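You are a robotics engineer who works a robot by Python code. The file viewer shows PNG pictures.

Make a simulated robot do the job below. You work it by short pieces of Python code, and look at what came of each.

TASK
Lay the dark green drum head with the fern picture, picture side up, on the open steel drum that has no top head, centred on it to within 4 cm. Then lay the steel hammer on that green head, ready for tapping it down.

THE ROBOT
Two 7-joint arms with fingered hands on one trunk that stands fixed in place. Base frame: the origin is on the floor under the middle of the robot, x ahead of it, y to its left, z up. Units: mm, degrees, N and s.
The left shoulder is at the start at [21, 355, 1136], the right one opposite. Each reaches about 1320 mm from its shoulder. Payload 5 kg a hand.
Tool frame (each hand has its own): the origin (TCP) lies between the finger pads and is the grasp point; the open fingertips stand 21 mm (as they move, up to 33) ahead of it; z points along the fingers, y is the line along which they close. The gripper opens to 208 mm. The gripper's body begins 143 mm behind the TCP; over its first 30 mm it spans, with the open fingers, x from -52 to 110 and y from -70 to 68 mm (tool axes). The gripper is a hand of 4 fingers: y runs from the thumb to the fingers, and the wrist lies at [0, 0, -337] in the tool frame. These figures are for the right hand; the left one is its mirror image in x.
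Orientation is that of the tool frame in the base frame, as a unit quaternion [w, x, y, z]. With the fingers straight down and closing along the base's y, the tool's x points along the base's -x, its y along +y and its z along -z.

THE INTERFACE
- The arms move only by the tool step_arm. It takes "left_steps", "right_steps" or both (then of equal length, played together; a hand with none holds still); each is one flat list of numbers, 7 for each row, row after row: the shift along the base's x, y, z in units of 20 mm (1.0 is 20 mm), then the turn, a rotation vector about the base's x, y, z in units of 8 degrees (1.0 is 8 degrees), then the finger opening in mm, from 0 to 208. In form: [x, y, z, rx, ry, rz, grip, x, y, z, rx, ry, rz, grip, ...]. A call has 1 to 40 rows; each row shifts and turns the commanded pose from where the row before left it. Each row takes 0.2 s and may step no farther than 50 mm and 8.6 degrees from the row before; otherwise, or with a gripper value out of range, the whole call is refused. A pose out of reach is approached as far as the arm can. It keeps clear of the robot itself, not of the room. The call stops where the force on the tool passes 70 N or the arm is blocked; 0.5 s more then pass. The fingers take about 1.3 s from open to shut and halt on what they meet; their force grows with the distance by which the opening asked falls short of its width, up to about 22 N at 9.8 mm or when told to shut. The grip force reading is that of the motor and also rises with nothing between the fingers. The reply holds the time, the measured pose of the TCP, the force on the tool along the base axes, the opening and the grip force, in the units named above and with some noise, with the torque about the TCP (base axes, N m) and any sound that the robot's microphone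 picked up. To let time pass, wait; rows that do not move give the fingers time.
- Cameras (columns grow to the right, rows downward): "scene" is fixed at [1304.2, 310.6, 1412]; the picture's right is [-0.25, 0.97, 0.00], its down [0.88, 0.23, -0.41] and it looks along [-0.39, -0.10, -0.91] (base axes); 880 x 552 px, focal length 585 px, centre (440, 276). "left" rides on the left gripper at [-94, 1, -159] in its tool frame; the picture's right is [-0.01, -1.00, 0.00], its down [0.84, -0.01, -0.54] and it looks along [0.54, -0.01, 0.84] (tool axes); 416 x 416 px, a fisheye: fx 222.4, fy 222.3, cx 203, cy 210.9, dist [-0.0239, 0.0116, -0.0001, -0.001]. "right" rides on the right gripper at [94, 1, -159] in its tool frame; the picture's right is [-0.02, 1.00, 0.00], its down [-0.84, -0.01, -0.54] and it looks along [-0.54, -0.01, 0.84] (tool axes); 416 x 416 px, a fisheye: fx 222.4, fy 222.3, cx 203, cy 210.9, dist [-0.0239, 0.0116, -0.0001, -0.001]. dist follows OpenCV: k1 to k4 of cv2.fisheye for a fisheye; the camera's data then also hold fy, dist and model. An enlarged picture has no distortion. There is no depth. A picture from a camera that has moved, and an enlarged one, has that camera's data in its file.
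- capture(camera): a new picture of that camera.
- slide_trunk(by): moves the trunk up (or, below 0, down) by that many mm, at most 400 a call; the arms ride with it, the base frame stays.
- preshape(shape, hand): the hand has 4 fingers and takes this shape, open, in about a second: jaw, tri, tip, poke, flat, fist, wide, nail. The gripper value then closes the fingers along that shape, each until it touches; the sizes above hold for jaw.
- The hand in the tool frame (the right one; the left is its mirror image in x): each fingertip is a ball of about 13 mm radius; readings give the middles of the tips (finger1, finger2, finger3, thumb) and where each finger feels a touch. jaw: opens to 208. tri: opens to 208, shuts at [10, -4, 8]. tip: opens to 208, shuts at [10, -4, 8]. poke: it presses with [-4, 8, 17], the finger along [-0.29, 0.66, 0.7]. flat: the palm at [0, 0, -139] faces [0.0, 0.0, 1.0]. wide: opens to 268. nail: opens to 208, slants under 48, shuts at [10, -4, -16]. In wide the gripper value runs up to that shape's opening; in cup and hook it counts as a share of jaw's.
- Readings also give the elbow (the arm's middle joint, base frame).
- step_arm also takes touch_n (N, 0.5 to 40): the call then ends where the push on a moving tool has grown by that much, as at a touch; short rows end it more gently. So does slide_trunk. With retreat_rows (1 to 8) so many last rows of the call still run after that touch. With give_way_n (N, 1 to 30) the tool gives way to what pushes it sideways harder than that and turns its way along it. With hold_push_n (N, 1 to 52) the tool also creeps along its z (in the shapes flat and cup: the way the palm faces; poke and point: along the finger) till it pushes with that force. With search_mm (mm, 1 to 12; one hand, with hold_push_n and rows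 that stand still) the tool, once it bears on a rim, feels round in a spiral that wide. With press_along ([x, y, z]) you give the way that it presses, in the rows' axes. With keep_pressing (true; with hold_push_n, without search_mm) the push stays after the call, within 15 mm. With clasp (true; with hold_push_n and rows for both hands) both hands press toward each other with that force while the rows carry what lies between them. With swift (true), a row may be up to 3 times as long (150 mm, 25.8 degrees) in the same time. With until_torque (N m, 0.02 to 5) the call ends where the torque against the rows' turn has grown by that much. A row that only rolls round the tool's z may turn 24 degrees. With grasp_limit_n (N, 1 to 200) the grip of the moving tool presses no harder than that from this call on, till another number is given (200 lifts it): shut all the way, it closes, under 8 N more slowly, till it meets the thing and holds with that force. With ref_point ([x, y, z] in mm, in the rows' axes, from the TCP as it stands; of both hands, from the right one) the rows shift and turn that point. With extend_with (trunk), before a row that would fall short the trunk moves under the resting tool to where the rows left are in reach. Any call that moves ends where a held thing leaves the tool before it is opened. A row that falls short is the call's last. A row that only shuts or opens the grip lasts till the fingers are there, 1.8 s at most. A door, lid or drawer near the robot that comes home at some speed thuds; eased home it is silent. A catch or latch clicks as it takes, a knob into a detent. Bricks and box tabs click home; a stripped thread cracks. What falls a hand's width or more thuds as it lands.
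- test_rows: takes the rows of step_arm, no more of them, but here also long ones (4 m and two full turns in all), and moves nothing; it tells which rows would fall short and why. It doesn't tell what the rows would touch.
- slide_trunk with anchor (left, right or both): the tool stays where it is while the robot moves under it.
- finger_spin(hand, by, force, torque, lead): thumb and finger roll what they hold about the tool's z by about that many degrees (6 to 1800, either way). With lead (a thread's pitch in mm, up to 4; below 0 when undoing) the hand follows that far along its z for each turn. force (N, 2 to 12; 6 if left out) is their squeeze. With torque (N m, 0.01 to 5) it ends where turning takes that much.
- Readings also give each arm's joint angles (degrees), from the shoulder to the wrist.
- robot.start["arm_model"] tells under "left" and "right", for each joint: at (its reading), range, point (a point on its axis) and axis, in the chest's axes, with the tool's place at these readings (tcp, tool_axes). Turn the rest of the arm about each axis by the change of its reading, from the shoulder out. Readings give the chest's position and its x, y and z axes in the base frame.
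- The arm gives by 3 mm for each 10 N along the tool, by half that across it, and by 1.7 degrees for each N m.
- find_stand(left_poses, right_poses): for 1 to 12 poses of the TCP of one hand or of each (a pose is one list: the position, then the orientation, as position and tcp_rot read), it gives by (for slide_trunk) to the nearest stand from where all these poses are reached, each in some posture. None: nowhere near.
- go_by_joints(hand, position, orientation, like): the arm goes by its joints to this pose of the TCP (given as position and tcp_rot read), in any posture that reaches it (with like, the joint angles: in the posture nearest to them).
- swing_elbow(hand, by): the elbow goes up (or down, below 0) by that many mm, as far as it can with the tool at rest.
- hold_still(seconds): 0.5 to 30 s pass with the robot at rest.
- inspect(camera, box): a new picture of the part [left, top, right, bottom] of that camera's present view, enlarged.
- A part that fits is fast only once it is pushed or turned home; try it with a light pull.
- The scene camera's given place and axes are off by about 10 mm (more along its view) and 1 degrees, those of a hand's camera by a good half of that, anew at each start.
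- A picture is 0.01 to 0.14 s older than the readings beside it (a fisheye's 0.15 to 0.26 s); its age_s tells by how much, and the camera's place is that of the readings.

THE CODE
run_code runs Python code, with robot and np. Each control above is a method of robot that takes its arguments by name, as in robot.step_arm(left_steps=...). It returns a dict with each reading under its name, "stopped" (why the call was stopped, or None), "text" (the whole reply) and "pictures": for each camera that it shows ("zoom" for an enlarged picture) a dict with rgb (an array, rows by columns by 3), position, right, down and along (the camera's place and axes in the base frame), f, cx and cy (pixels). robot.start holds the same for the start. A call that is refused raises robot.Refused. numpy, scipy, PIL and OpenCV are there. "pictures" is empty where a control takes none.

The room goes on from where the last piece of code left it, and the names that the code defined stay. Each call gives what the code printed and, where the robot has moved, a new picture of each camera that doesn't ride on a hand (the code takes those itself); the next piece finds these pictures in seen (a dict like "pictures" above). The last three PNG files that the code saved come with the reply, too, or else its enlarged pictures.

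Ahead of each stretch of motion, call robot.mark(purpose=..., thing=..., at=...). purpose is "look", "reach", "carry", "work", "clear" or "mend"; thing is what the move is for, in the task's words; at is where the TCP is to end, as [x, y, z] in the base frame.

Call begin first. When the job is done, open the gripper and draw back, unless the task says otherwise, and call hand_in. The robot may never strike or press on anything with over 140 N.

Request:
begin()

```text
The code runs in /workdir/runs/start0.
time_s: 0.0
left_position: [743.1, 612.7, 629.9]
left_tcp_rot: [0.0, -0.106, 0.994, 0.0]
left_contact_force: [-0.7, -0.4, -0.6]
left_ft_torque: [0.0, 0.0, -0.02]
left_width: 207.9
left_gripper_force: 0.1
left_shape: jaw
left_fingertips: [[-28.8, 117.6, 8.5], [28.7, 116.5, 7.9], [29.0, -117.5, 7.6], [-29.1, -117.0, 8.1]]
left_joint angles: [51.3, 53.3, -49.9, 82.7, -112.8, 93.9, -57.2]
left_elbow: [293.7, 748.7, 949.0]
right_position: [897.5, -258.0, 601.0]
right_tcp_rot: [0.0, -0.106, 0.994, 0.0]
right_contact_force: [0.0, -0.4, 0.3]
right_ft_torque: [-0.01, 0.0, 0.0]
right_width: 208.2
right_gripper_force: 0.1
right_shape: jaw
right_fingertips: [[28.6, 116.0, 8.5], [-28.4, 116.5, 8.8], [-28.5, -116.2, 9.0], [28.9, -116.8, 7.2]]
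right_joint angles: [70.3, 19.2, -73.6, 54.9, 69.3, -86.9, -68.5]
right_elbow: [488.2, -488.2, 978.5]
trunk travel left (down, up): [-514.0, 107.0]
chest position: [1.8, -0.4, 1135.7]
chest axes: [[1.0, 0.0, -0.0036], [0.0, 1.0, 0.0], [0.0036, 0.0, 1.0]]
at 0 s; pictures: scene
```

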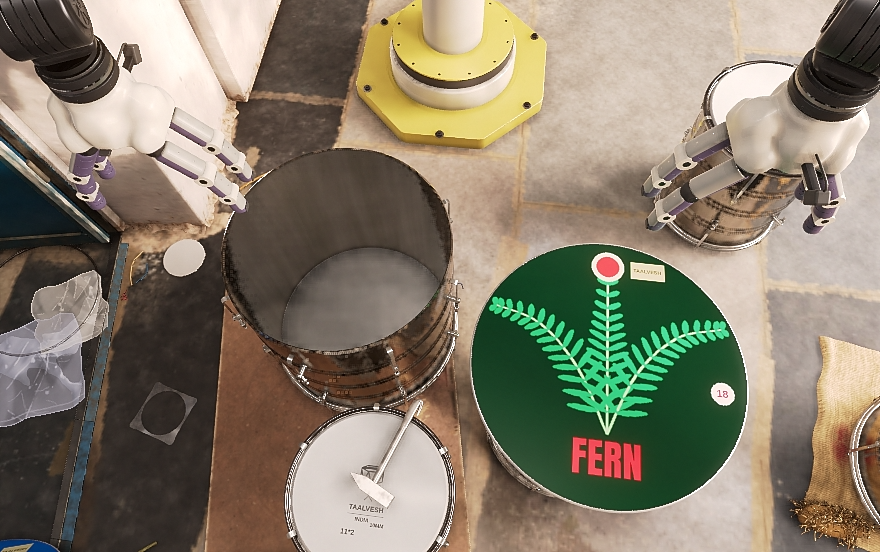

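```python
import numpy as np, json
from PIL import Image
print(robot.start.keys())
for k,v in robot.start.items():
    if k!='pictures': print(k, v if k!='text' else '')
sc=robot.start['pictures']['scene']
print({k:v for k,v in sc.items() if k!='rgb'})
L=robot.capture(camera='left'); R=robot.capture(camera='right')
for n,r in (('left',L),('right',R)):
    p=r['pictures'][n]
    print({k:v for k,v in p.items() if k!='rgb'})
    Image.fromarray(p['rgb']).resize((832,832),Image.LANCZOS).save(n+'0.png')
Image.fromarray(sc['rgb']).resize((1760,1104),Image.LANCZOS).save('scene0.png')
```

```text
dict_keys(['stopped', 'text', 'time_s', 'left_position', 'left_tcp_rot', 'left_contact_force', 'left_ft_torque', 'left_width', 'left_gripper_force', 'left_shape', 'left_fingertips', 'left_joint angles', 'left_elbow', 'right_position', 'right_tcp_rot', 'right_contact_force', 'right_ft_torque', 'right_width', 'right_gripper_force', 'right_shape', 'right_fingertips', 'right_joint angles', 'right_elbow', 'trunk travel left (down, up)', 'chest position', 'chest axes', 'pictures', 'arm_model'])
stopped None
text 
time_s 0.0
left_position [743.1, 612.7, 629.9]
left_tcp_rot [0.0, -0.106, 0.994, 0.0]
left_contact_force [-0.7, -0.4, -0.6]
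left_ft_torque [0.0, 0.0, -0.02]
left_width 207.9
left_gripper_force 0.1
left_shape jaw
left_fingertips [[-28.8, 117.6, 8.5], [28.7, 116.5, 7.9], [29.0, -117.5, 7.6], [-29.1, -117.0, 8.1]]
left_joint angles [51.3, 53.3, -49.9, 82.7, -112.8, 93.9, -57.2]
left_elbow [293.7, 748.7, 949.0]
right_position [897.5, -258.0, 601.0]
right_tcp_rot [0.0, -0.106, 0.994, 0.0]
right_contact_force [0.0, -0.4, 0.3]
right_ft_torque [-0.01, 0.0, 0.0]
right_width 208.2
right_gripper_force 0.1
right_shape jaw
right_fingertips [[28.6, 116.0, 8.5], [-28.4, 116.5, 8.8], [-28.5, -116.2, 9.0], [28.9, -116.8, 7.2]]
right_joint angles [70.3, 19.2, -73.6, 54.9, 69.3, -86.9, -68.5]
right_elbow [488.2, -488.2, 978.5]
trunk travel left (down, up) [-514.0, 107.0]
chest position [1.8, -0.4, 1135.7]
chest axes [[1.0, 0.0, -0.0036], [0.0, 1.0, 0.0], [0.0036, 0.0, 1.0]]
arm_model {'left': {'at': [51.3, 53.27, -49.86, 82.7, -112.85, 93.91, -57.24], 'range': [[-66.0, 170.0], [-23.0, 147.0], [-147.0, 147.0], [2.0, 144.0], [-164.0, 164.0], [-115.0, 115.0], [-172.0, 172.0]], 'point': [[20.0, 268.6, 0.0], [20.0, 355.3, 0.0], [91.4, 477.8, -57.2], [290.6, 746.8, -186.1], [444.2, 725.5, -189.7], [742.8, 613.0, -166.8], [743.0, 613.0, -221.8]], 'axis': [[0.0, -1.0, 0.0], [0.6252, 0.0, 0.7804], [-0.4667, -0.8015, 0.3739], [-0.0748, -0.3855, -0.9197], [-0.9334, 0.3516, -0.0715], [0.3525, 0.9358, 0.0013], [-0.0036, 0.0, 1.0]], 'slides': [False, False, False, False, False, False, False], 'tcp': [744.0, 613.1, -503.9], 'tool_axes': [[-0.9777, -0.21, -0.0035], [-0.21, 0.9777, -0.0007], [0.0036, 0.0, -1.0]]}, 'right': {'at': [70.33, 19.2, -73.6, 54.9, 69.26, -86.85, -68.49], 'range': [[-66.0, 170.0], [-23.0, 147.0], [-147.0, 147.0], [2.0, 144.0], [-164.0, 164.0], [-115.0, 115.0], [-172.0, 172.0]], 'point': [[20.0, -268.6,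 0.0], [20.0, -355.3, 0.0], [156.0, -405.6, -48.6], [487.8, -489.2, -156.1], [631.7, -435.5, -177.1], [897.9, -258.9, -193.8], [898.1, -258.9, -248.8]], 'axis': [[0.0, -1.0, 0.0], [-0.3367, 0.0, -0.9416], [0.8892, -0.3289, -0.318], [0.2356, -0.2667, 0.9346], [0.8322, 0.5521, -0.0522], [0.5529, -0.8332, 0.0019], [0.0032, -0.0001, -1.0]], 'slides': [False, False, False, False, False, False, False], 'tcp': [899.0, -258.9, -530.9], 'tool_axes': [[-0.9779, -0.209, -0.0032], [-0.2089, 0.9779, -0.0008], [0.0032, -0.0001, -1.0]]}}
{'position': array([1304.2,  310.6, 1412. ]), 'right': array([-0.2489,  0.9685,  0.    ]), 'down': array([ 0.8844,  0.2273, -0.4077]), 'along': array([-0.3949, -0.1015, -0.9131]), 'f': 585.2, 'cx': 440.0, 'cy': 276.0, 'age_s': 0.064}
{'position': array([834.5, 635.1, 788.2]), 'right': array([ 0.2254, -0.9742, -0.    ]), 'down': array([-0.82  , -0.1898,  0.54  ]), 'along': array([-0.5261, -0.1218, -0.8417]), 'f': 222.4, 'cx': 203.0, 'cy': 210.9, 'fy': 222.3, 'dist': array([-0.0239,  0.0116, -0.0001, -0.001 ]), 'model': 'fisheye', 'age_s': 0.188}
{'position': array([ 806.1, -276.9,  760.7]), 'right': array([-1.945e-01,  9.809e-01,  5.000e-04]), 'down': array([0.8262, 0.1636, 0.5392]), 'along': array([ 0.5288,  0.1053, -0.8422]), 'f': 222.4, 'cx': 203.0, 'cy': 210.9, 'fy': 222.3, 'dist': array([-0.0239,  0.0116, -0.0001, -0.001 ]), 'model': 'fisheye', 'age_s': 0.237}
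at 0 s; pictures: left0.png, right0.png, scene0.png
```

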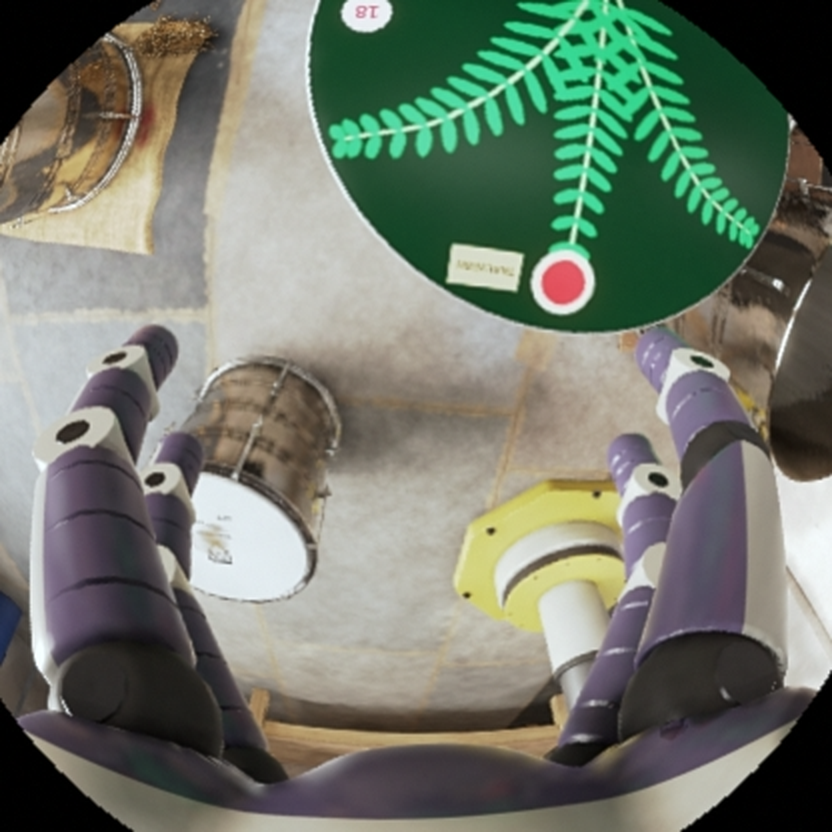

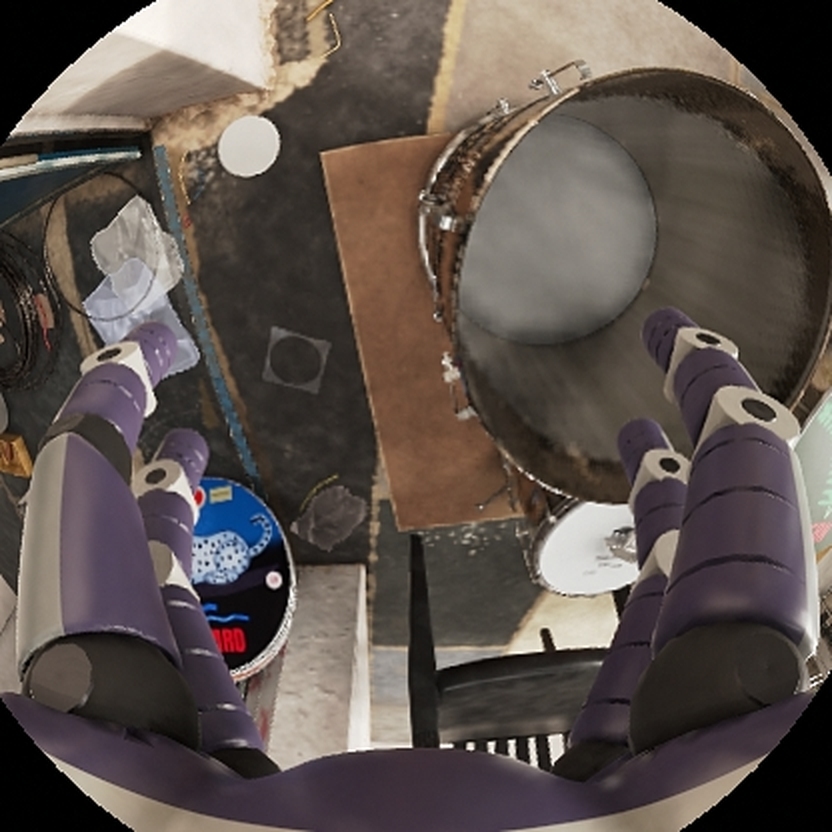

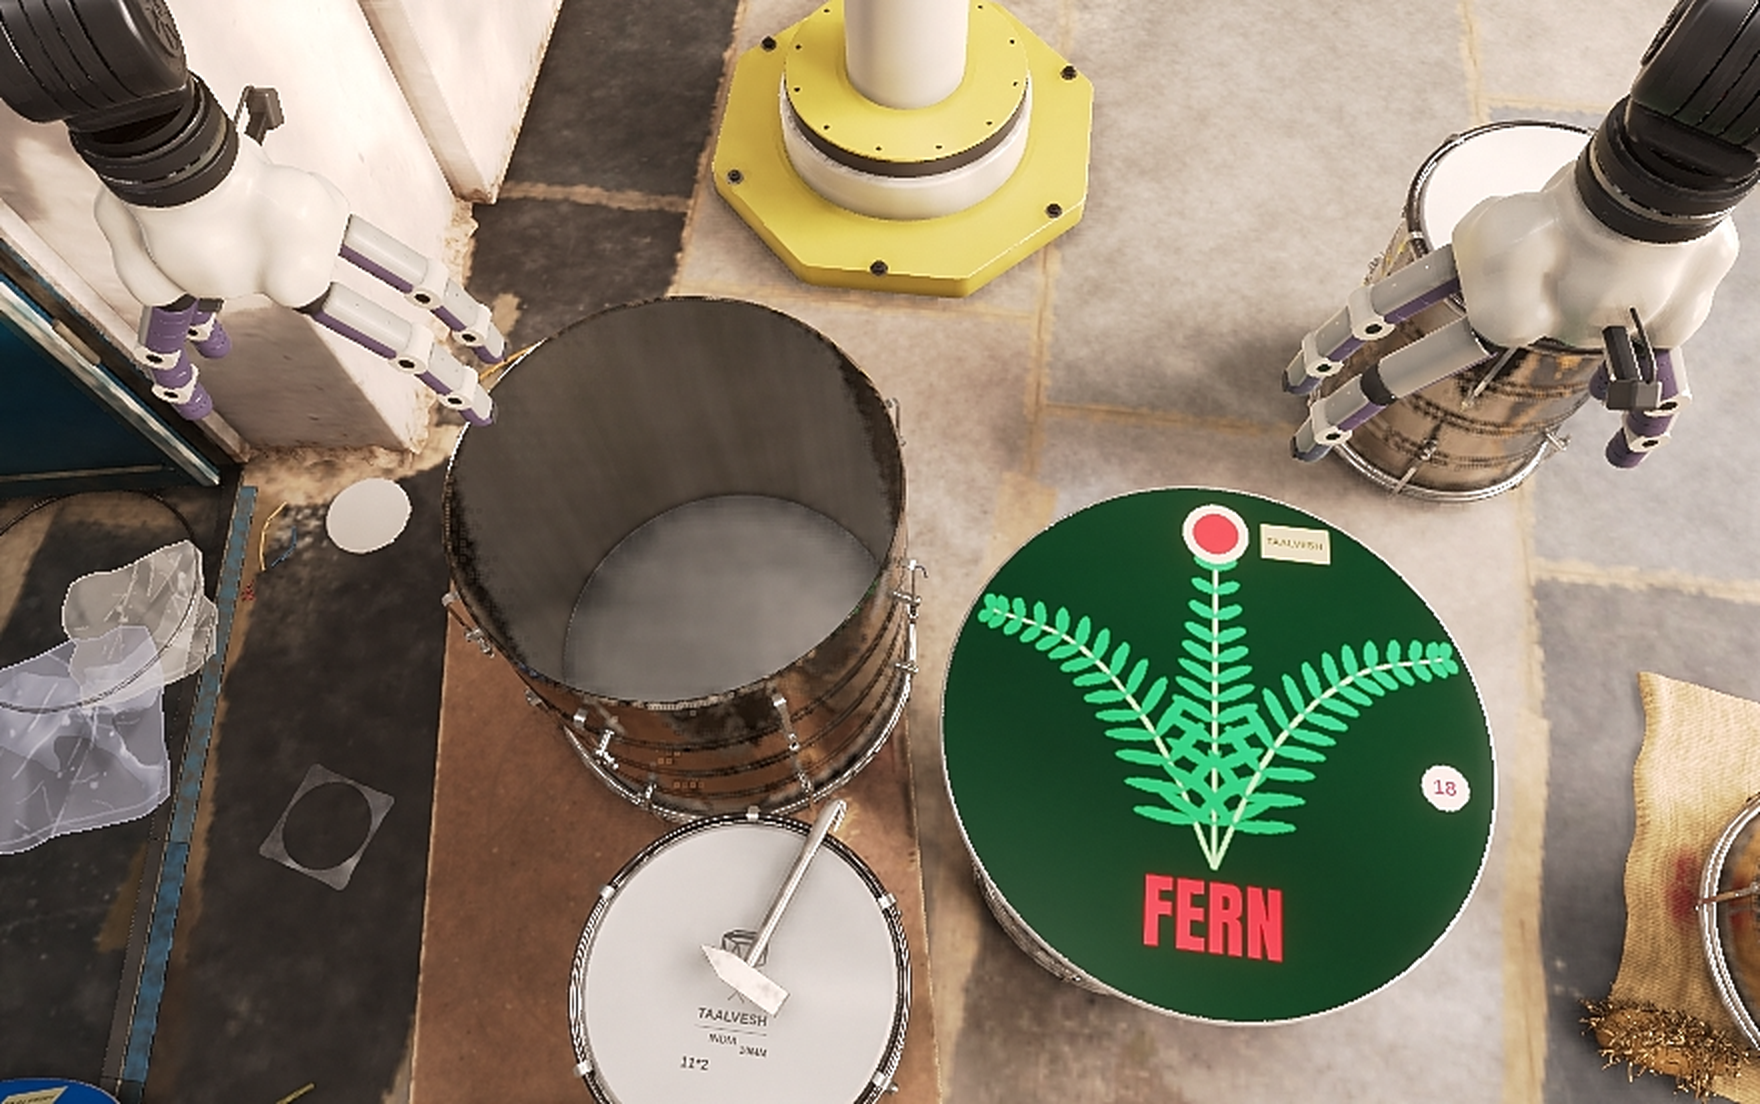

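```python
def zoom(cam,box,name):
    r=robot.inspect(camera=cam,box=box)
    p=r['pictures']['zoom']
    Image.fromarray(p['rgb']).save(name)
    print(name,p['rgb'].shape,{k:v for k,v in p.items() if k!='rgb'})
    return p
z1=zoom('scene',[450,380,650,540],'z1.png')
z2=zoom('scene',[270,380,480,552],'z2.png')
z3=zoom('scene',[205,130,485,420],'z3.png')
```

```text
z1.png (552, 880, 3) {'position': array([1304.2,  310.6, 1412. ]), 'right': array([-0.2489,  0.9685,  0.    ]), 'down': array([ 0.8844,  0.2273, -0.4077]), 'along': array([-0.3949, -0.1015, -0.9131]), 'f': 2018.9, 'cx': 60.5, 'cy': -358.8, 'age_s': 0.064}
z2.png (552, 880, 3) {'position': array([1304.2,  310.6, 1412. ]), 'right': array([-0.2489,  0.9685,  0.    ]), 'down': array([ 0.8844,  0.2273, -0.4077]), 'along': array([-0.3949, -0.1015, -0.9131]), 'f': 1878.0, 'cx': 648.6, 'cy': -333.8, 'age_s': 0.064}
z3.png (552, 880, 3) {'position': array([1304.2,  310.6, 1412. ]), 'right': array([-0.2489,  0.9685,  0.    ]), 'down': array([ 0.8844,  0.2273, -0.4077]), 'along': array([-0.3949, -0.1015, -0.9131]), 'f': 1113.8, 'cx': 620.8, 'cy': 277.9, 'age_s': 0.064}
at 0 s; pictures: z1.png, z2.png, z3.png
```

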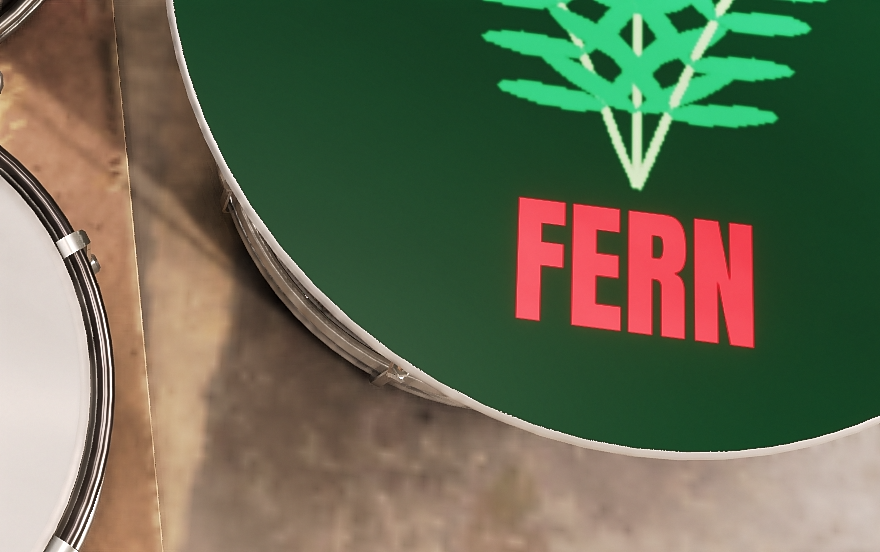

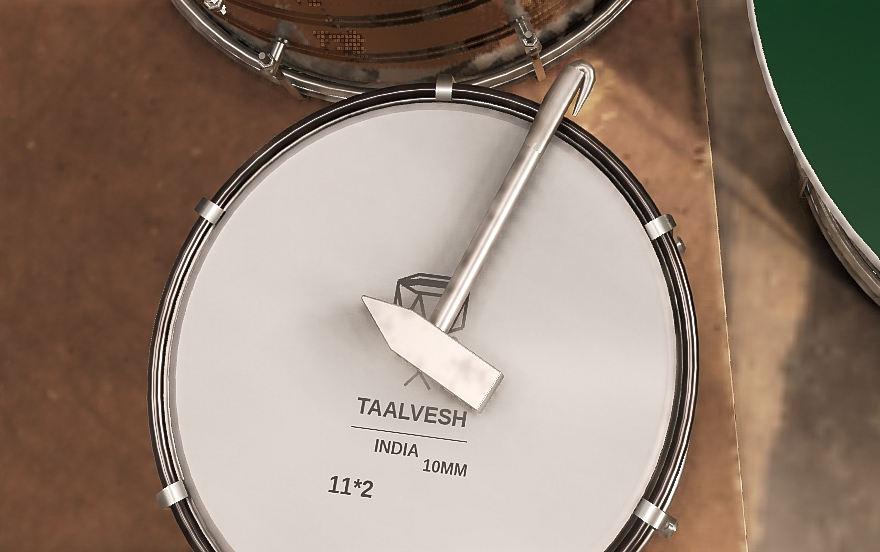

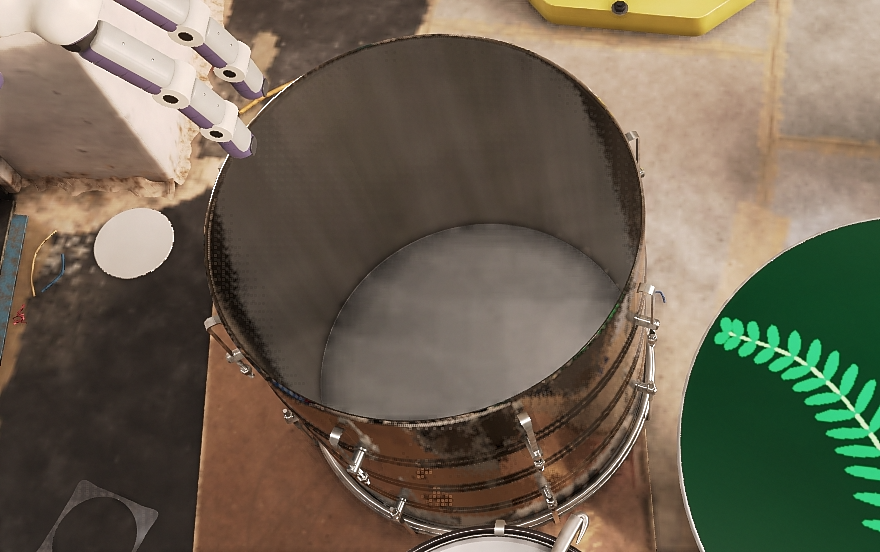

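```python
import cv2
from scipy.optimize import least_squares
from scipy.spatial.transform import Rotation as Rot
def ray(p,u,v):
    u=np.asarray(u,float);v=np.asarray(v,float)
    x=(u-p['cx'])/p['f']; y=(v-p['cy'])/p.get('fy',p['f'])
    if p.get('model')=='fisheye':
        rd=np.hypot(x,y); th=rd.copy(); k=p['dist']
        for _ in range(20):
            th=rd/(1+k[0]*th**2+k[1]*th**4+k[2]*th**6+k[3]*th**8)
        s=np.where(rd>1e-9,np.sin(th)/np.maximum(rd,1e-9),1)
        d=np.stack([x*s,y*s,np.cos(th)],-1)
    else:
        d=np.stack([x,y,np.ones_like(x)],-1); d/=np.linalg.norm(d,axis=-1,keepdims=True)
    M=np.array([p['right'],p['down'],p['along']])
    return d@M
def proj(p,X):
    X=np.asarray(X,float)
    M=np.array([p['right'],p['down'],p['along']])
    c=(X-np.array(p['position']))@M.T
    if p.get('model')=='fisheye':
        r=np.hypot(c[...,0],c[...,1]); th=np.arctan2(r,c[...,2]); k=p['dist']
        rd=th*(1+k[0]*th**2+k[1]*th**4+k[2]*th**6+k[3]*th**8)
        s=rd/np.maximum(r,1e-9)
        return np.stack([p['cx']+p['f']*c[...,0]*s,p['cy']+p['fy']*c[...,1]*s],-1)
    return np.stack([p['cx']+p['f']*c[...,0]/c[...,2],p['cy']+p['f']*c[...,1]/c[...,2]],-1)
def onz(p,u,v,z):
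    d=ray(p,u,v); o=np.array(p['position'])
    t=(z-o[2])/d[...,2]
    return o+d*t[...,None]
def tri(obs):
    A=np.zeros((3,3));b=np.zeros(3)
    for p,u,v in obs:
        d=ray(p,u,v);P=np.eye(3)-np.outer(d,d);A+=P;b+=P@np.array(p['position'])
    X=np.linalg.solve(A,b)
    return X,[np.round(proj(p,X)-[u,v],1) for p,u,v in obs]
pl=L['pictures']['left'];pr=R['pictures']['right']
def greenmask(rgb):
    a=rgb.astype(int)
    m=((a[...,1]>a[...,0]+12)&(a[...,1]>a[...,2]+4)).astype(np.uint8)
    n,lab,st,_=cv2.connectedComponentsWithStats(m)
    i=1+np.argmax(st[1:,4]); m=(lab==i).astype(np.uint8)
    cs,_=cv2.findContours(m,cv2.RETR_EXTERNAL,cv2.CHAIN_APPROX_NONE)
    return max(cs,key=len)[:,0,:]
cs=greenmask(sc['rgb']); cl=greenmask(pl['rgb'])
def fitc(P):
    A=np.c_[2*P[:,0],2*P[:,1],np.ones(len(P))];b=(P[:,:2]**2).sum(1)
    s=np.linalg.lstsq(A,b,rcond=None)[0];r=np.sqrt(s[2]+s[0]**2+s[1]**2)
    return np.round([s[0],s[1],r,np.std(np.hypot(P[:,0]-s[0],P[:,1]-s[1])-r)],1)
keep=(cl[:,1]>3)&(np.hypot(cl[:,0]-203,cl[:,1]-211)<225)
cl2=cl[keep]
for z in range(380,580,20):
    print(z,fitc(onz(sc,cs[:,0],cs[:,1],z)),fitc(onz(pl,cl2[:,0],cl2[:,1],z)))
print('red dot',tri([(sc,607.5,266.5),(pl,281,141)]))
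print('18',tri([(sc,722.5,394),(pl,183.3,6)]))
print('label',tri([(sc,647.3,271.5),(pl,242,133.5)]))
```

```text
380 [9.524e+02 5.327e+02 2.444e+02 8.000e-01] [959.2 488.6 243.9  12.1]
400 [9.592e+02 5.284e+02 2.396e+02 7.000e-01] [953.1 495.8 231.9  11.6]
420 [9.660e+02 5.241e+02 2.349e+02 7.000e-01] [947. 503. 220.  11.]
440 [9.729e+02 5.198e+02 2.302e+02 7.000e-01] [940.8 510.1 208.   10.4]
460 [9.797e+02 5.155e+02 2.254e+02 7.000e-01] [934.7 517.3 196.1   9.8]
480 [9.865e+02 5.112e+02 2.207e+02 7.000e-01] [928.6 524.5 184.1   9.2]
500 [9.933e+02 5.069e+02 2.160e+02 7.000e-01] [922.5 531.7 172.2   8.6]
520 [1.0001e+03 5.0260e+02 2.1120e+02 7.0000e-01] [916.4 538.9 160.2   8. ]
540 [1.007e+03 4.983e+02 2.065e+02 6.000e-01] [910.3 546.  148.3   7.4]
560 [1.0138e+03 4.9400e+02 2.0180e+02 6.0000e-01] [904.2 553.2 136.3   6.8]
red dot (array([784.40183158, 492.90796326, 440.2104636 ]), [array([-0.8, -2.5]), array([-0.8, -2.8])])
18 (array([967.74942383, 706.79022055, 425.67485951]), [array([-7.1, -3.3]), array([-6.3, -3.4])])
label (array([779.2110718 , 562.25107641, 446.3059501 ]), [array([-1.3, -2.9]), array([-1.4, -3.3])])
at 0 s; pictures: none, as the robot has not moved
```

```python
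np.set_printoptions(suppress=True,precision=2,linewidth=150)
im=cv2.resize(pl['rgb'],None,fx=2,fy=2,interpolation=cv2.INTER_CUBIC)
for u,v in cl2: cv2.circle(im,(int(u*2+0.5),int(v*2+.5)),1,(255,0,255),-1)
Image.fromarray(im).save('a.png')
z4=zoom('left',[250,20,416,260],'z4.png')
z5=zoom('right',[190,20,416,310],'z5.png')
```

```text
z4.png (416, 416, 3) {'position': array([834.5, 635.1, 788.2]), 'right': array([ 0.23, -0.97, -0.  ]), 'down': array([-0.82, -0.19,  0.54]), 'along': array([-0.53, -0.12, -0.84]), 'f': 167.0, 'cx': 57.7, 'cy': 357.8, 'age_s': 0.188}
z5.png (416, 416, 3) {'position': array([ 806.1, -276.9,  760.7]), 'right': array([-0.19,  0.98,  0.  ]), 'down': array([0.83, 0.16, 0.54]), 'along': array([ 0.53,  0.11, -0.84]), 'f': 142.6, 'cx': 110.1, 'cy': 305.5, 'age_s': 0.237}
at 0 s; pictures: a.png, z4.png, z5.png
```

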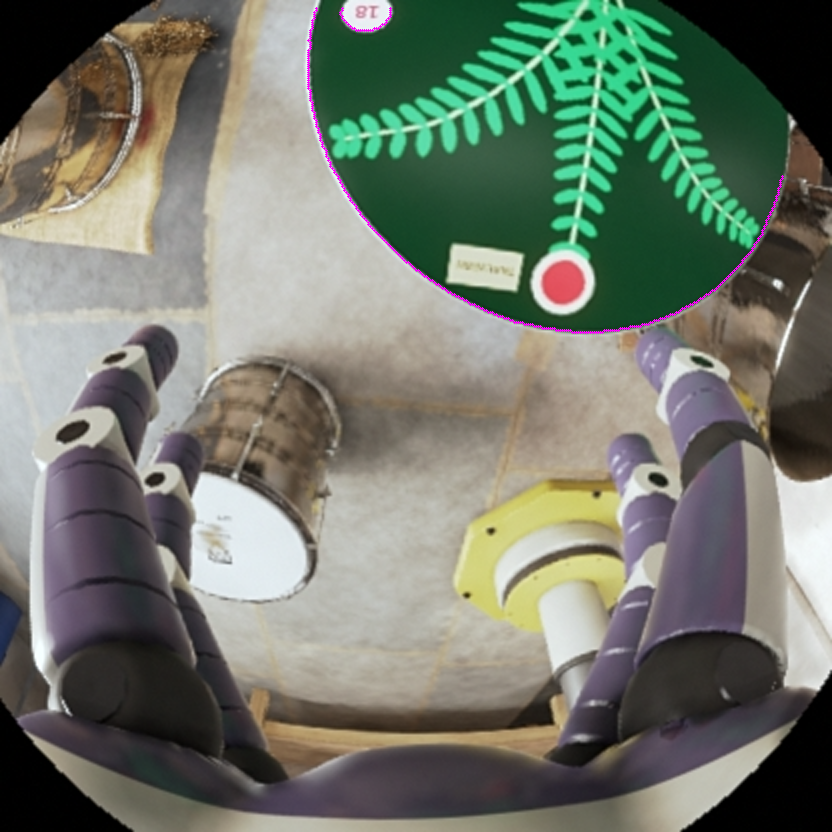

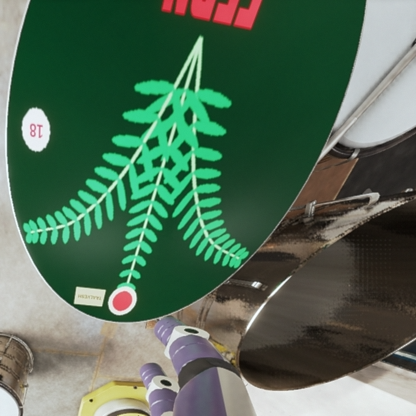

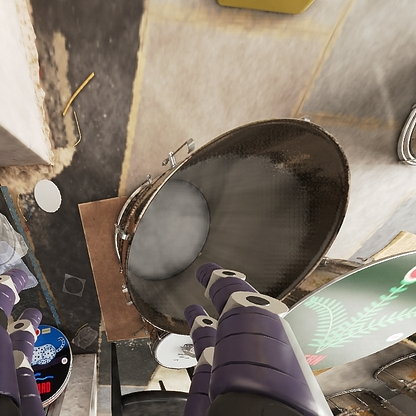

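```python
def crop(p,box,s,name=None,grid=10):
    l,t,r,b=box
    im=cv2.resize(p['rgb'][t:b,l:r],None,fx=s,fy=s,interpolation=cv2.INTER_CUBIC).copy()
    if grid:
        for x in range((l//grid+1)*grid,r,grid):
            X=int((x-l+0.5)*s); cv2.line(im,(X,0),(X,8),(0,255,255),1)
            if x%(2*grid)==0: cv2.putText(im,str(x),(X-12,20),0,0.4,(0,255,255),1)
        for y in range((t//grid+1)*grid,b,grid):
            Y=int((y-t+0.5)*s); cv2.line(im,(0,Y),(8,Y),(0,255,255),1)
            if y%(2*grid)==0: cv2.putText(im,str(y),(10,Y+4),0,0.4,(0,255,255),1)
    if name: Image.fromarray(im).save(name)
    return im
za=zoom('scene',[340,10,570,155],'za.png')
zb=zoom('scene',[60,140,260,230],'zb.png')
zc=zoom('scene',[630,150,860,250],'zc.png')
def quatR(q): return Rot.from_quat([q[1],q[2],q[3],q[0]])
tips={}
for h in ('left','right'):
    Rm=quatR(robot.start[h+'_tcp_rot'])
    tips[h]=Rm.apply(robot.start[h+'_fingertips'])+robot.start[h+'_position']
    print(h,tips[h]); print(proj(zb if h=='right' else zc,tips[h]))
print(proj(za,[[0,0,0],[0,0,50],[0,0,100]]))
```

```text
za.png (552, 880, 3) {'position': array([1304.2,  310.6, 1412. ]), 'right': array([-0.25,  0.97,  0.  ]), 'down': array([ 0.88,  0.23, -0.41]), 'along': array([-0.39, -0.1 , -0.91]), 'f': 2227.7, 'cx': 382.9, 'cy': 1012.6, 'age_s': 0.064}
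zb.png (552, 880, 3) {'position': array([1304.2,  310.6, 1412. ]), 'right': array([-0.25,  0.97,  0.  ]), 'down': array([ 0.88,  0.23, -0.41]), 'along': array([-0.39, -0.1 , -0.91]), 'f': 2574.8, 'cx': 1672.0, 'cy': 676.4, 'age_s': 0.064}
zc.png (552, 880, 3) {'position': array([1304.2,  310.6, 1412. ]), 'right': array([-0.25,  0.97,  0.  ]), 'down': array([ 0.88,  0.23, -0.41]), 'along': array([-0.39, -0.1 , -0.91]), 'f': 2238.9, 'cx': -727.0, 'cy': 566.8, 'age_s': 0.064}
left [[746.45 733.73 621.4 ]
 [690.48 720.53 622.  ]
 [739.53 491.73 622.3 ]
 [796.22 504.47 621.8 ]]
[[639.   380.64]
 [607.87 257.18]
 [ 37.22 237.23]
 [ 52.49 360.82]]
right [[ 845.08 -150.64  592.5 ]
 [ 900.69 -138.13  592.2 ]
 [ 949.86 -365.58  592.  ]
 [ 893.88 -378.27  593.8 ]]
[[795.36 210.24]
 [769.59 339.85]
 [147.82 319.33]
 [186.01 187.54]]
[[411.78 225.85]
 [412.52 180.42]
 [413.29 132.61]]
at 0 s; pictures: za.png, zb.png, zc.png
```

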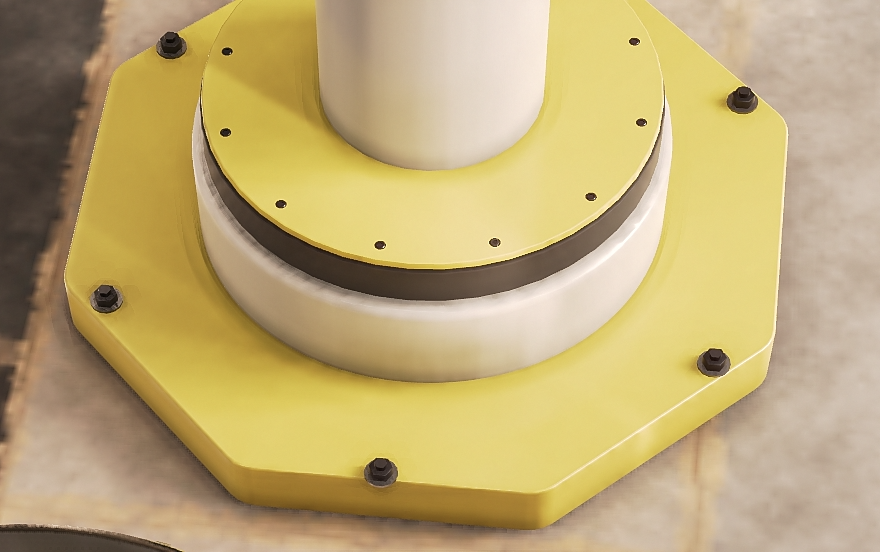

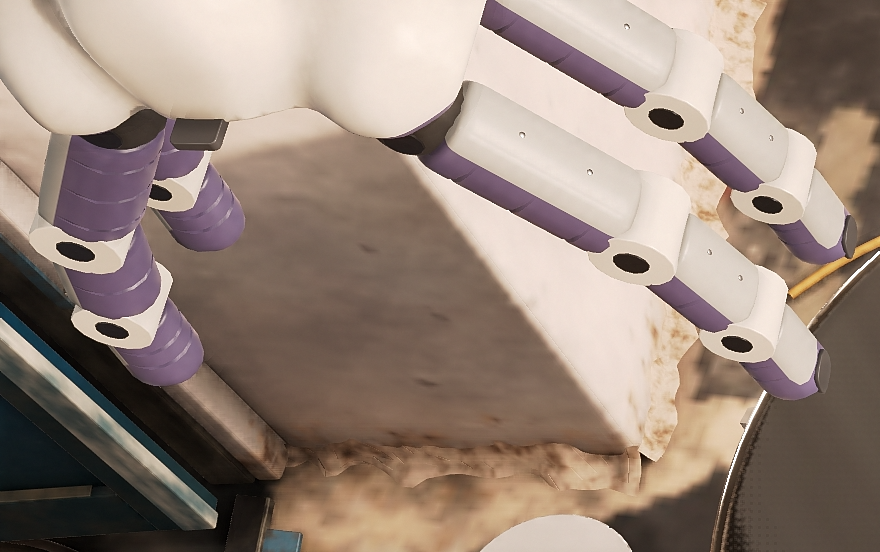

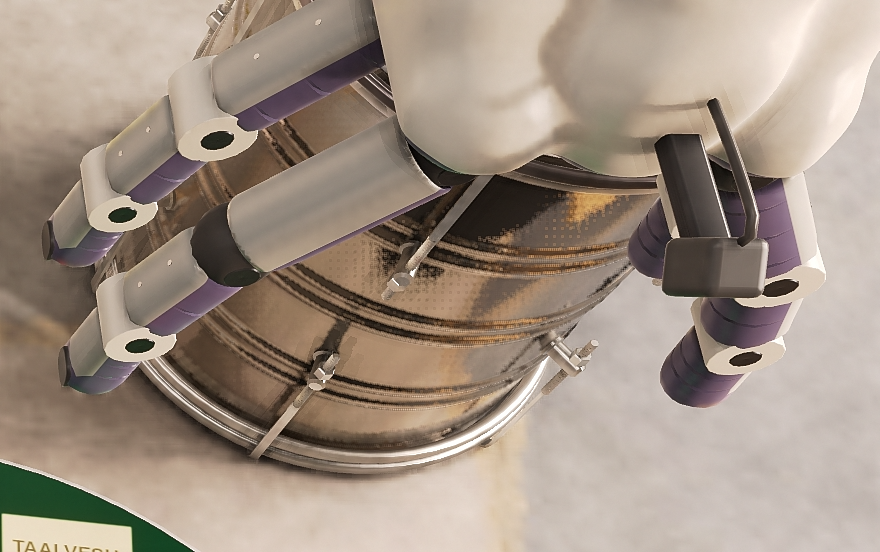

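```python
def corr(p,c,tool=None):
    # c: rotvec(3, rad, camera axes), shift(3, camera axes)
    q=dict(p); M=np.array([p['right'],p['down'],p['along']])
    M2=Rot.from_rotvec(c[:3]).as_matrix().T@M
    q['right'],q['down'],q['along']=M2
    q['position']=np.array(p['position'])+c[3:6]@M
    return q
def h2(u,v): return ((u+0.5)/2-0.5,(v+0.5)/2-0.5)
# known points
known=[]
for X,uv in zip(tips['right'],[(818,232),(794,367),(170,353),(212,218)]): known.append(('s',zb,X,uv,5))
for X,uv in zip(tips['left'],[(693,375),(660,250),(78,238),(93,363)]): known.append(('s',zc,X,uv,5))
print(proj(pl,tips['left'])*2+.5); print(proj(pr,tips['right'])*2+.5)
crop(pl,(200,120,416,330),4,'a.png')
crop(pr,(20,50,240,270),4,'b.png')
crop(sc,(20,220,260,460),4,'c.png')
```

```text
[[150.51 341.53]
 [179.68 446.08]
 [635.68 452.33]
 [665.98 348.68]]
[[661.78 339.21]
 [635.35 441.75]
 [183.94 448.04]
 [150.79 347.65]]
at 0 s; pictures: a.png, b.png, c.png
```

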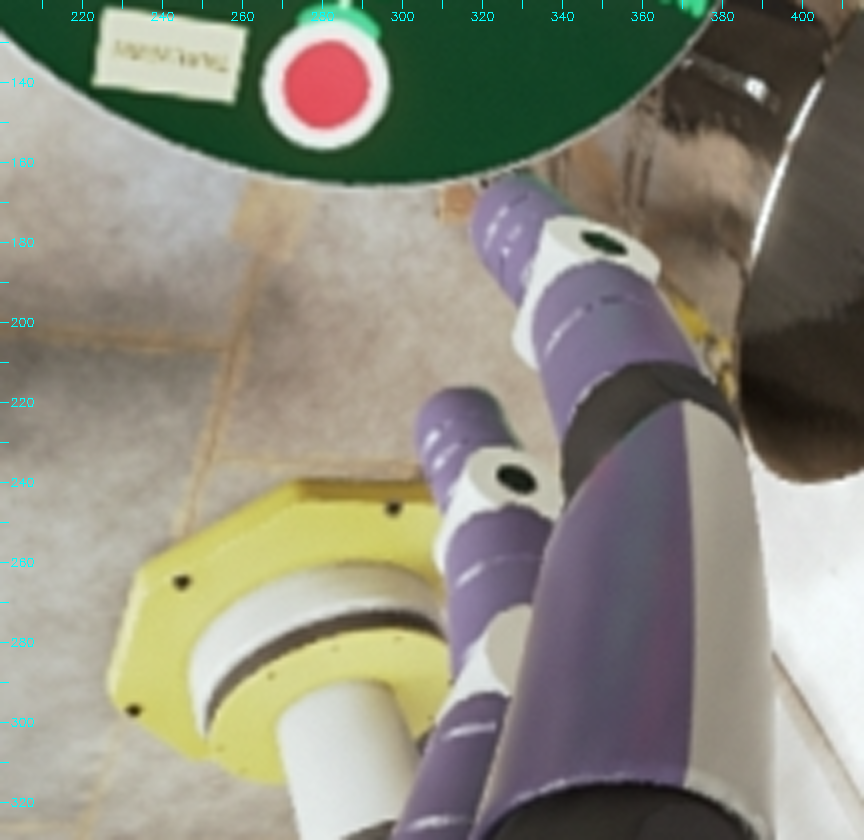

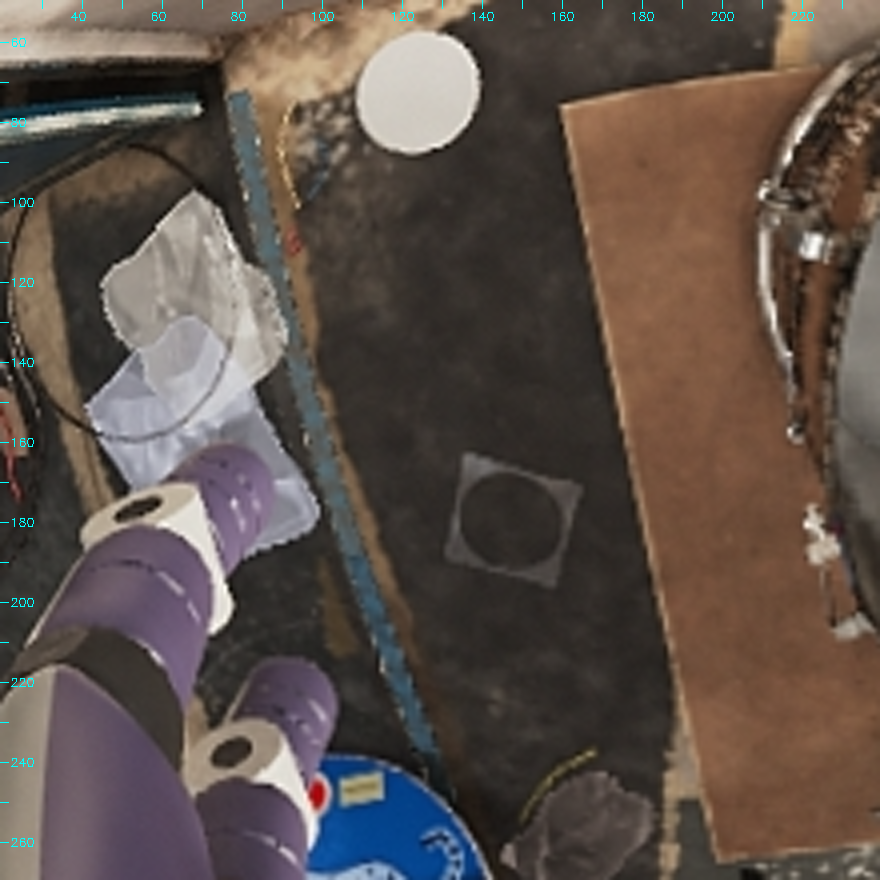

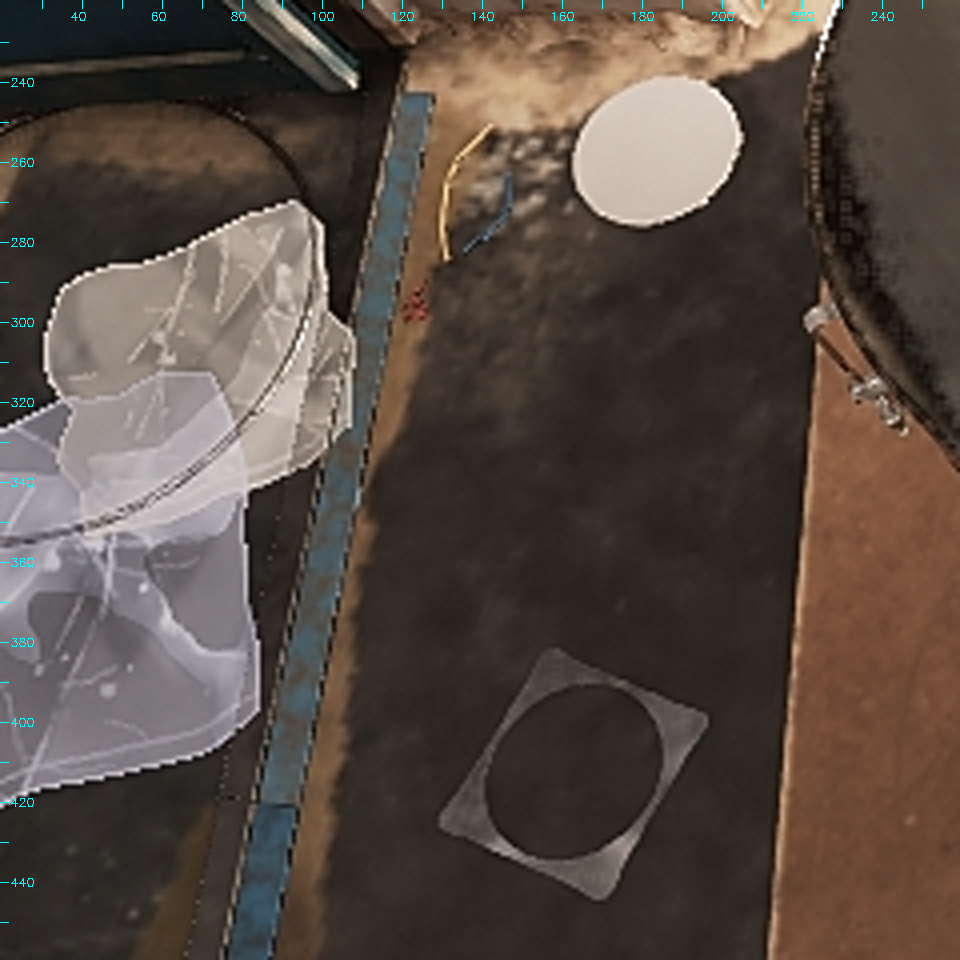

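```python
def redc(p,u,v,r):
    a=p['rgb'].astype(int); 
    m=(a[...,0]>a[...,1]+60)
    yy,xx=np.nonzero(m); k=np.hypot(xx-u,yy-v)<r
    return xx[k].mean(),yy[k].mean()
rs=redc(sc,607.5,266.5,14); rl=redc(pl,281,141,15); print(rs,rl)
known=[k for k in known if k[0]=='s']
for X,uv in zip(tips['left'],[(156,348),(180,453),(630,454),(658,349)]): known.append(('l',pl,X,h2(*uv),2))
for X,uv in zip(tips['right'],[(665,330),(641,440),(185,450),(151,344)]): known.append(('r',pr,X,h2(*uv),2))
pts=[ # obs, zprior
 ([('s',sc,(184,257.3),.7),('r',pr,(124.1,72.6),.7)],(2,3)),
 ([('s',sc,(163,412.4),.7),('r',pr,(147.6,179.6),.7)],(1,3)),
 ([('s',sc,(124,242.7),1),('r',pr,(79,72.5),1)],(5,10)),
 ([('s',sc,(123.2,296),1),('r',pr,(92.8,110.4),1)],(1,4)),
 ([('s',za,(381,469),3),('l',pl,(297.8,246.5),.7)],(50,30)),
 ([('s',za,(713,360),3),('l',pl,(244.8,265),.7)],(50,30)),
 ([('s',za,(742,98),3),('l',pl,(232.8,297.2),.7)],(50,30)),
 ([('s',sc,rs,.5),('l',pl,rl,.5)],'head'),
 ([('s',sc,(647.5,271.6),.7),('l',pl,(242,133.3),.7)],'head'),
 ([('s',sc,(722.6,393.8),.7),('l',pl,(183.1,5.8),.7)],'head'),
]
cl3=cl2[~((np.hypot(cl2[:,0]-183,cl2[:,1]-6)<18))]
rim_s=np.array([(440,35),(360,47),(300,77),(222,170),(205,240),(215,310),(250,370),(300,405),(400,424),(480,414),(560,372),(620,305),(646,215),(630,140),(590,90),(520,47)],float)
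rim_r=np.array([h2(*p) for p in [(660,68),(580,83),(520,135),(475,205),(455,290),(465,380),(500,450),(560,492),(610,503),(790,135),(730,85)]])
rim_l=np.array([(403,141),(394,163),(388,181),(384.5,200),(385.5,220),(392,236),(403,240)],float)
def res(x):
    C={'s':x[0:6],'l':x[6:12],'r':x[12:18]}
    hd=x[18:22]; dr=x[22:26]; P=x[26:].reshape(-1,3)
    out=[]
    for k,(sa,st) in (('s',(np.radians(.7),8)),('l',(np.radians(.4),4)),('r',(np.radians(.4),4))):
        out+=list(C[k][:3]/sa)+list(C[k][3:]/st)
    for k,p,X,uv,s in known: out+=list((proj(corr(p,C[k]),X)-uv)/s)
    for (obs,zp),X in zip(pts,P):
        for k,p,uv,s in obs: out+=list((proj(corr(p,C[k]),X)-uv)/s)
        out.append((X[2]-hd[2])/1 if zp=='head' else (X[2]-zp[0])/zp[1])
    for k,p,c,cir,s in (('s',sc,cs[::25],hd,2),('l',pl,cl3[::15],hd,2),('s',z3,rim_s,dr,3),('r',pr,rim_r,dr,4),('l',pl,rim_l,dr,6)):
        Q=onz(corr(p,C[k]),c[:,0],c[:,1],cir[2]); out+=list((np.hypot(Q[:,0]-cir[0],Q[:,1]-cir[1])-cir[3])/s)
    return np.array(out)
x0=np.r_[np.zeros(18),[960,520,430,232],[780,0,450,215],np.concatenate([tri([(p,*uv) for k,p,uv,s in o])[0] for o,_ in pts])]
s=least_squares(res,x0,x_scale='jac')
x=s.x;print(np.sqrt(np.mean(s.fun**2)))
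cov=np.linalg.inv(s.jac.T@s.jac); sd=np.sqrt(np.diag(cov))
for i in (0,6,12): print(np.degrees(x[i:i+3]),x[i+3:i+6])
print('head',x[18:22],sd[18:22]);print('drum',x[22:26],sd[22:26]);print(x[26:].reshape(-1,3))
print(s.fun)
CC={'s':x[0:6],'l':x[6:12],'r':x[12:18]}
head=x[18:22].copy(); drum=x[22:26].copy()
```

```text
(np.float64(607.3917808219178), np.float64(266.5452054794521)) (np.float64(281.15263157894736), np.float64(140.8342105263158))
0.42875032033858584
[ 0.46 -0.5   0.63] [-4.84  1.29 11.73]
[0.1  0.1  0.44] [ 0.38 -1.25 -3.89]
[-0.25 -0.29  0.42] [-0.8   0.94  1.48]
head [964.98 502.87 422.68 231.39] [1.28 0.95 2.38 0.76]
drum [859.09 -15.09 440.69 214.1 ] [1.44 1.22 2.13 0.78]
[[ 796.71 -547.5     2.08]
 [1191.01 -422.87    0.66]
 [ 795.67 -723.83    5.22]
 [ 938.74 -655.7     1.34]
 [ 267.44   27.11   40.45]
 [ 101.46  251.22   35.94]
 [-172.63  224.45   38.1 ]
 [ 780.64  479.92  422.84]
 [ 773.79  552.07  422.89]
 [ 970.02  695.64  422.8 ]]
[ 0.66 -0.72  0.9  -0.6   0.16  1.47  0.26  0.25  1.1   0.1  -0.31 -0.97 -0.62 -0.72  1.04 -0.2   0.23  0.37  0.19  0.3   0.04 -0.58  0.07 -0.4
 -0.82  0.07  0.12  0.35 -0.2   0.36 -0.32  0.13  0.25  0.13 -0.84  0.05  0.51 -0.61  0.26 -0.19  0.47  0.57  0.31  0.79 -0.17 -0.85  0.31 -0.94
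  0.3   0.31 -0.08  0.06  0.08 -0.11  0.03  0.46 -0.13 -0.73  0.53 -0.11 -0.25 -0.    0.37 -0.12  0.02 -0.12  0.12  0.14 -0.23  0.08 -0.02  0.33
 -0.    0.54 -0.32  0.1  -0.04  0.15 -0.03 -0.47  0.17 -0.16  0.28 -0.28 -0.4  -0.13  0.32 -0.15  0.27  0.16 -0.37  0.34 -0.36  0.24  0.21 -0.82
 -0.15 -0.79 -0.35  0.12  0.25 -0.05 -0.15  0.46  0.28 -0.17  0.11 -0.09 -0.34  0.21 -0.21 -0.14 -0.16  0.17 -0.18  0.54  0.15 -0.26  0.15 -0.16
 -0.08 -0.28  0.05 -0.43 -0.13 -0.27 -0.35 -0.52 -0.55 -0.25 -0.38  0.34  0.13  0.21  0.43 -0.06  0.31  0.15  0.37  0.06  0.18  0.23 -0.29  0.02
  0.28  0.4   0.44 -0.54 -0.13  0.09  0.1   0.67 -0.43 -0.17 -0.2   0.46  0.28 -0.48 -0.38  0.35  1.55  1.19 -0.66 -0.38 -0.62 -0.16  0.48  0.89
  0.03  0.31 -0.01  0.65 -0.26 -0.17 -0.41 -0.71 -0.21 -0.39 -0.37 -0.59 -0.12  0.13 -0.05  0.21  0.02 -0.84 -0.52 -0.41]
at 0 s; pictures: none, as the robot has not moved
```

```python
prc=corr(pr,CC['r']); plc=corr(pl,CC['l']); scc=corr(sc,CC['s'])
a=np.radians(np.arange(0,360,30))
circ=lambda c,r,z:np.c_[c[0]+r*np.cos(a),c[1]+r*np.sin(a),z+0*a]
print(proj(prc,circ(head,232,423)))
z6=zoom('right',[385,170,416,260],'z6.png')
z7=zoom('left',[340,50,416,170],'z7.png')
z8=zoom('scene',[465,400,565,510],'z8.png')
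P=np.array([(225,200),(250,262),(290,312),(340,355),(390,385),(450,405)],float)
for z in (0,15,30,100): print(z,fitc(onz(corr(z1,CC['s']),P[:,0],P[:,1],z)))
```

```text
[[391.37 281.42]
 [409.61 274.95]
 [429.53 259.4 ]
 [447.22 237.39]
 [459.58 212.02]
 [464.14 187.65]
 [459.22 170.57]
 [444.29 168.79]
 [420.96 188.19]
 [395.91 223.14]
 [380.27 256.34]
 [379.72 276.08]]
z6.png (416, 416, 3) {'position': array([ 806.1, -276.9,  760.7]), 'right': array([-0.19,  0.98,  0.  ]), 'down': array([0.83, 0.16, 0.54]), 'along': array([ 0.53,  0.11, -0.84]), 'f': 656.9, 'cx': -643.8, 'cy': 187.8, 'age_s': 0.237}
z7.png (416, 416, 3) {'position': array([834.5, 635.1, 788.2]), 'right': array([ 0.23, -0.97, -0.  ]), 'down': array([-0.82, -0.19,  0.54]), 'along': array([-0.53, -0.12, -0.84]), 'f': 215.8, 'cx': -47.0, 'cy': 462.6, 'age_s': 0.188}
z8.png (552, 880, 3) {'position': array([1304.2,  310.6, 1412. ]), 'right': array([-0.25,  0.97,  0.  ]), 'down': array([ 0.88,  0.23, -0.41]), 'along': array([-0.39, -0.1 , -0.91]), 'f': 2936.5, 'cx': 63.6, 'cy': -622.3, 'age_s': 0.064}
0 [968.1 501.8 186.5   0.7]
15 [971.7 499.7 184.5   0.7]
30 [975.3 497.6 182.5   0.7]
100 [992.  487.8 173.2   0.6]
at 0 s; pictures: z6.png, z7.png, z8.png
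```

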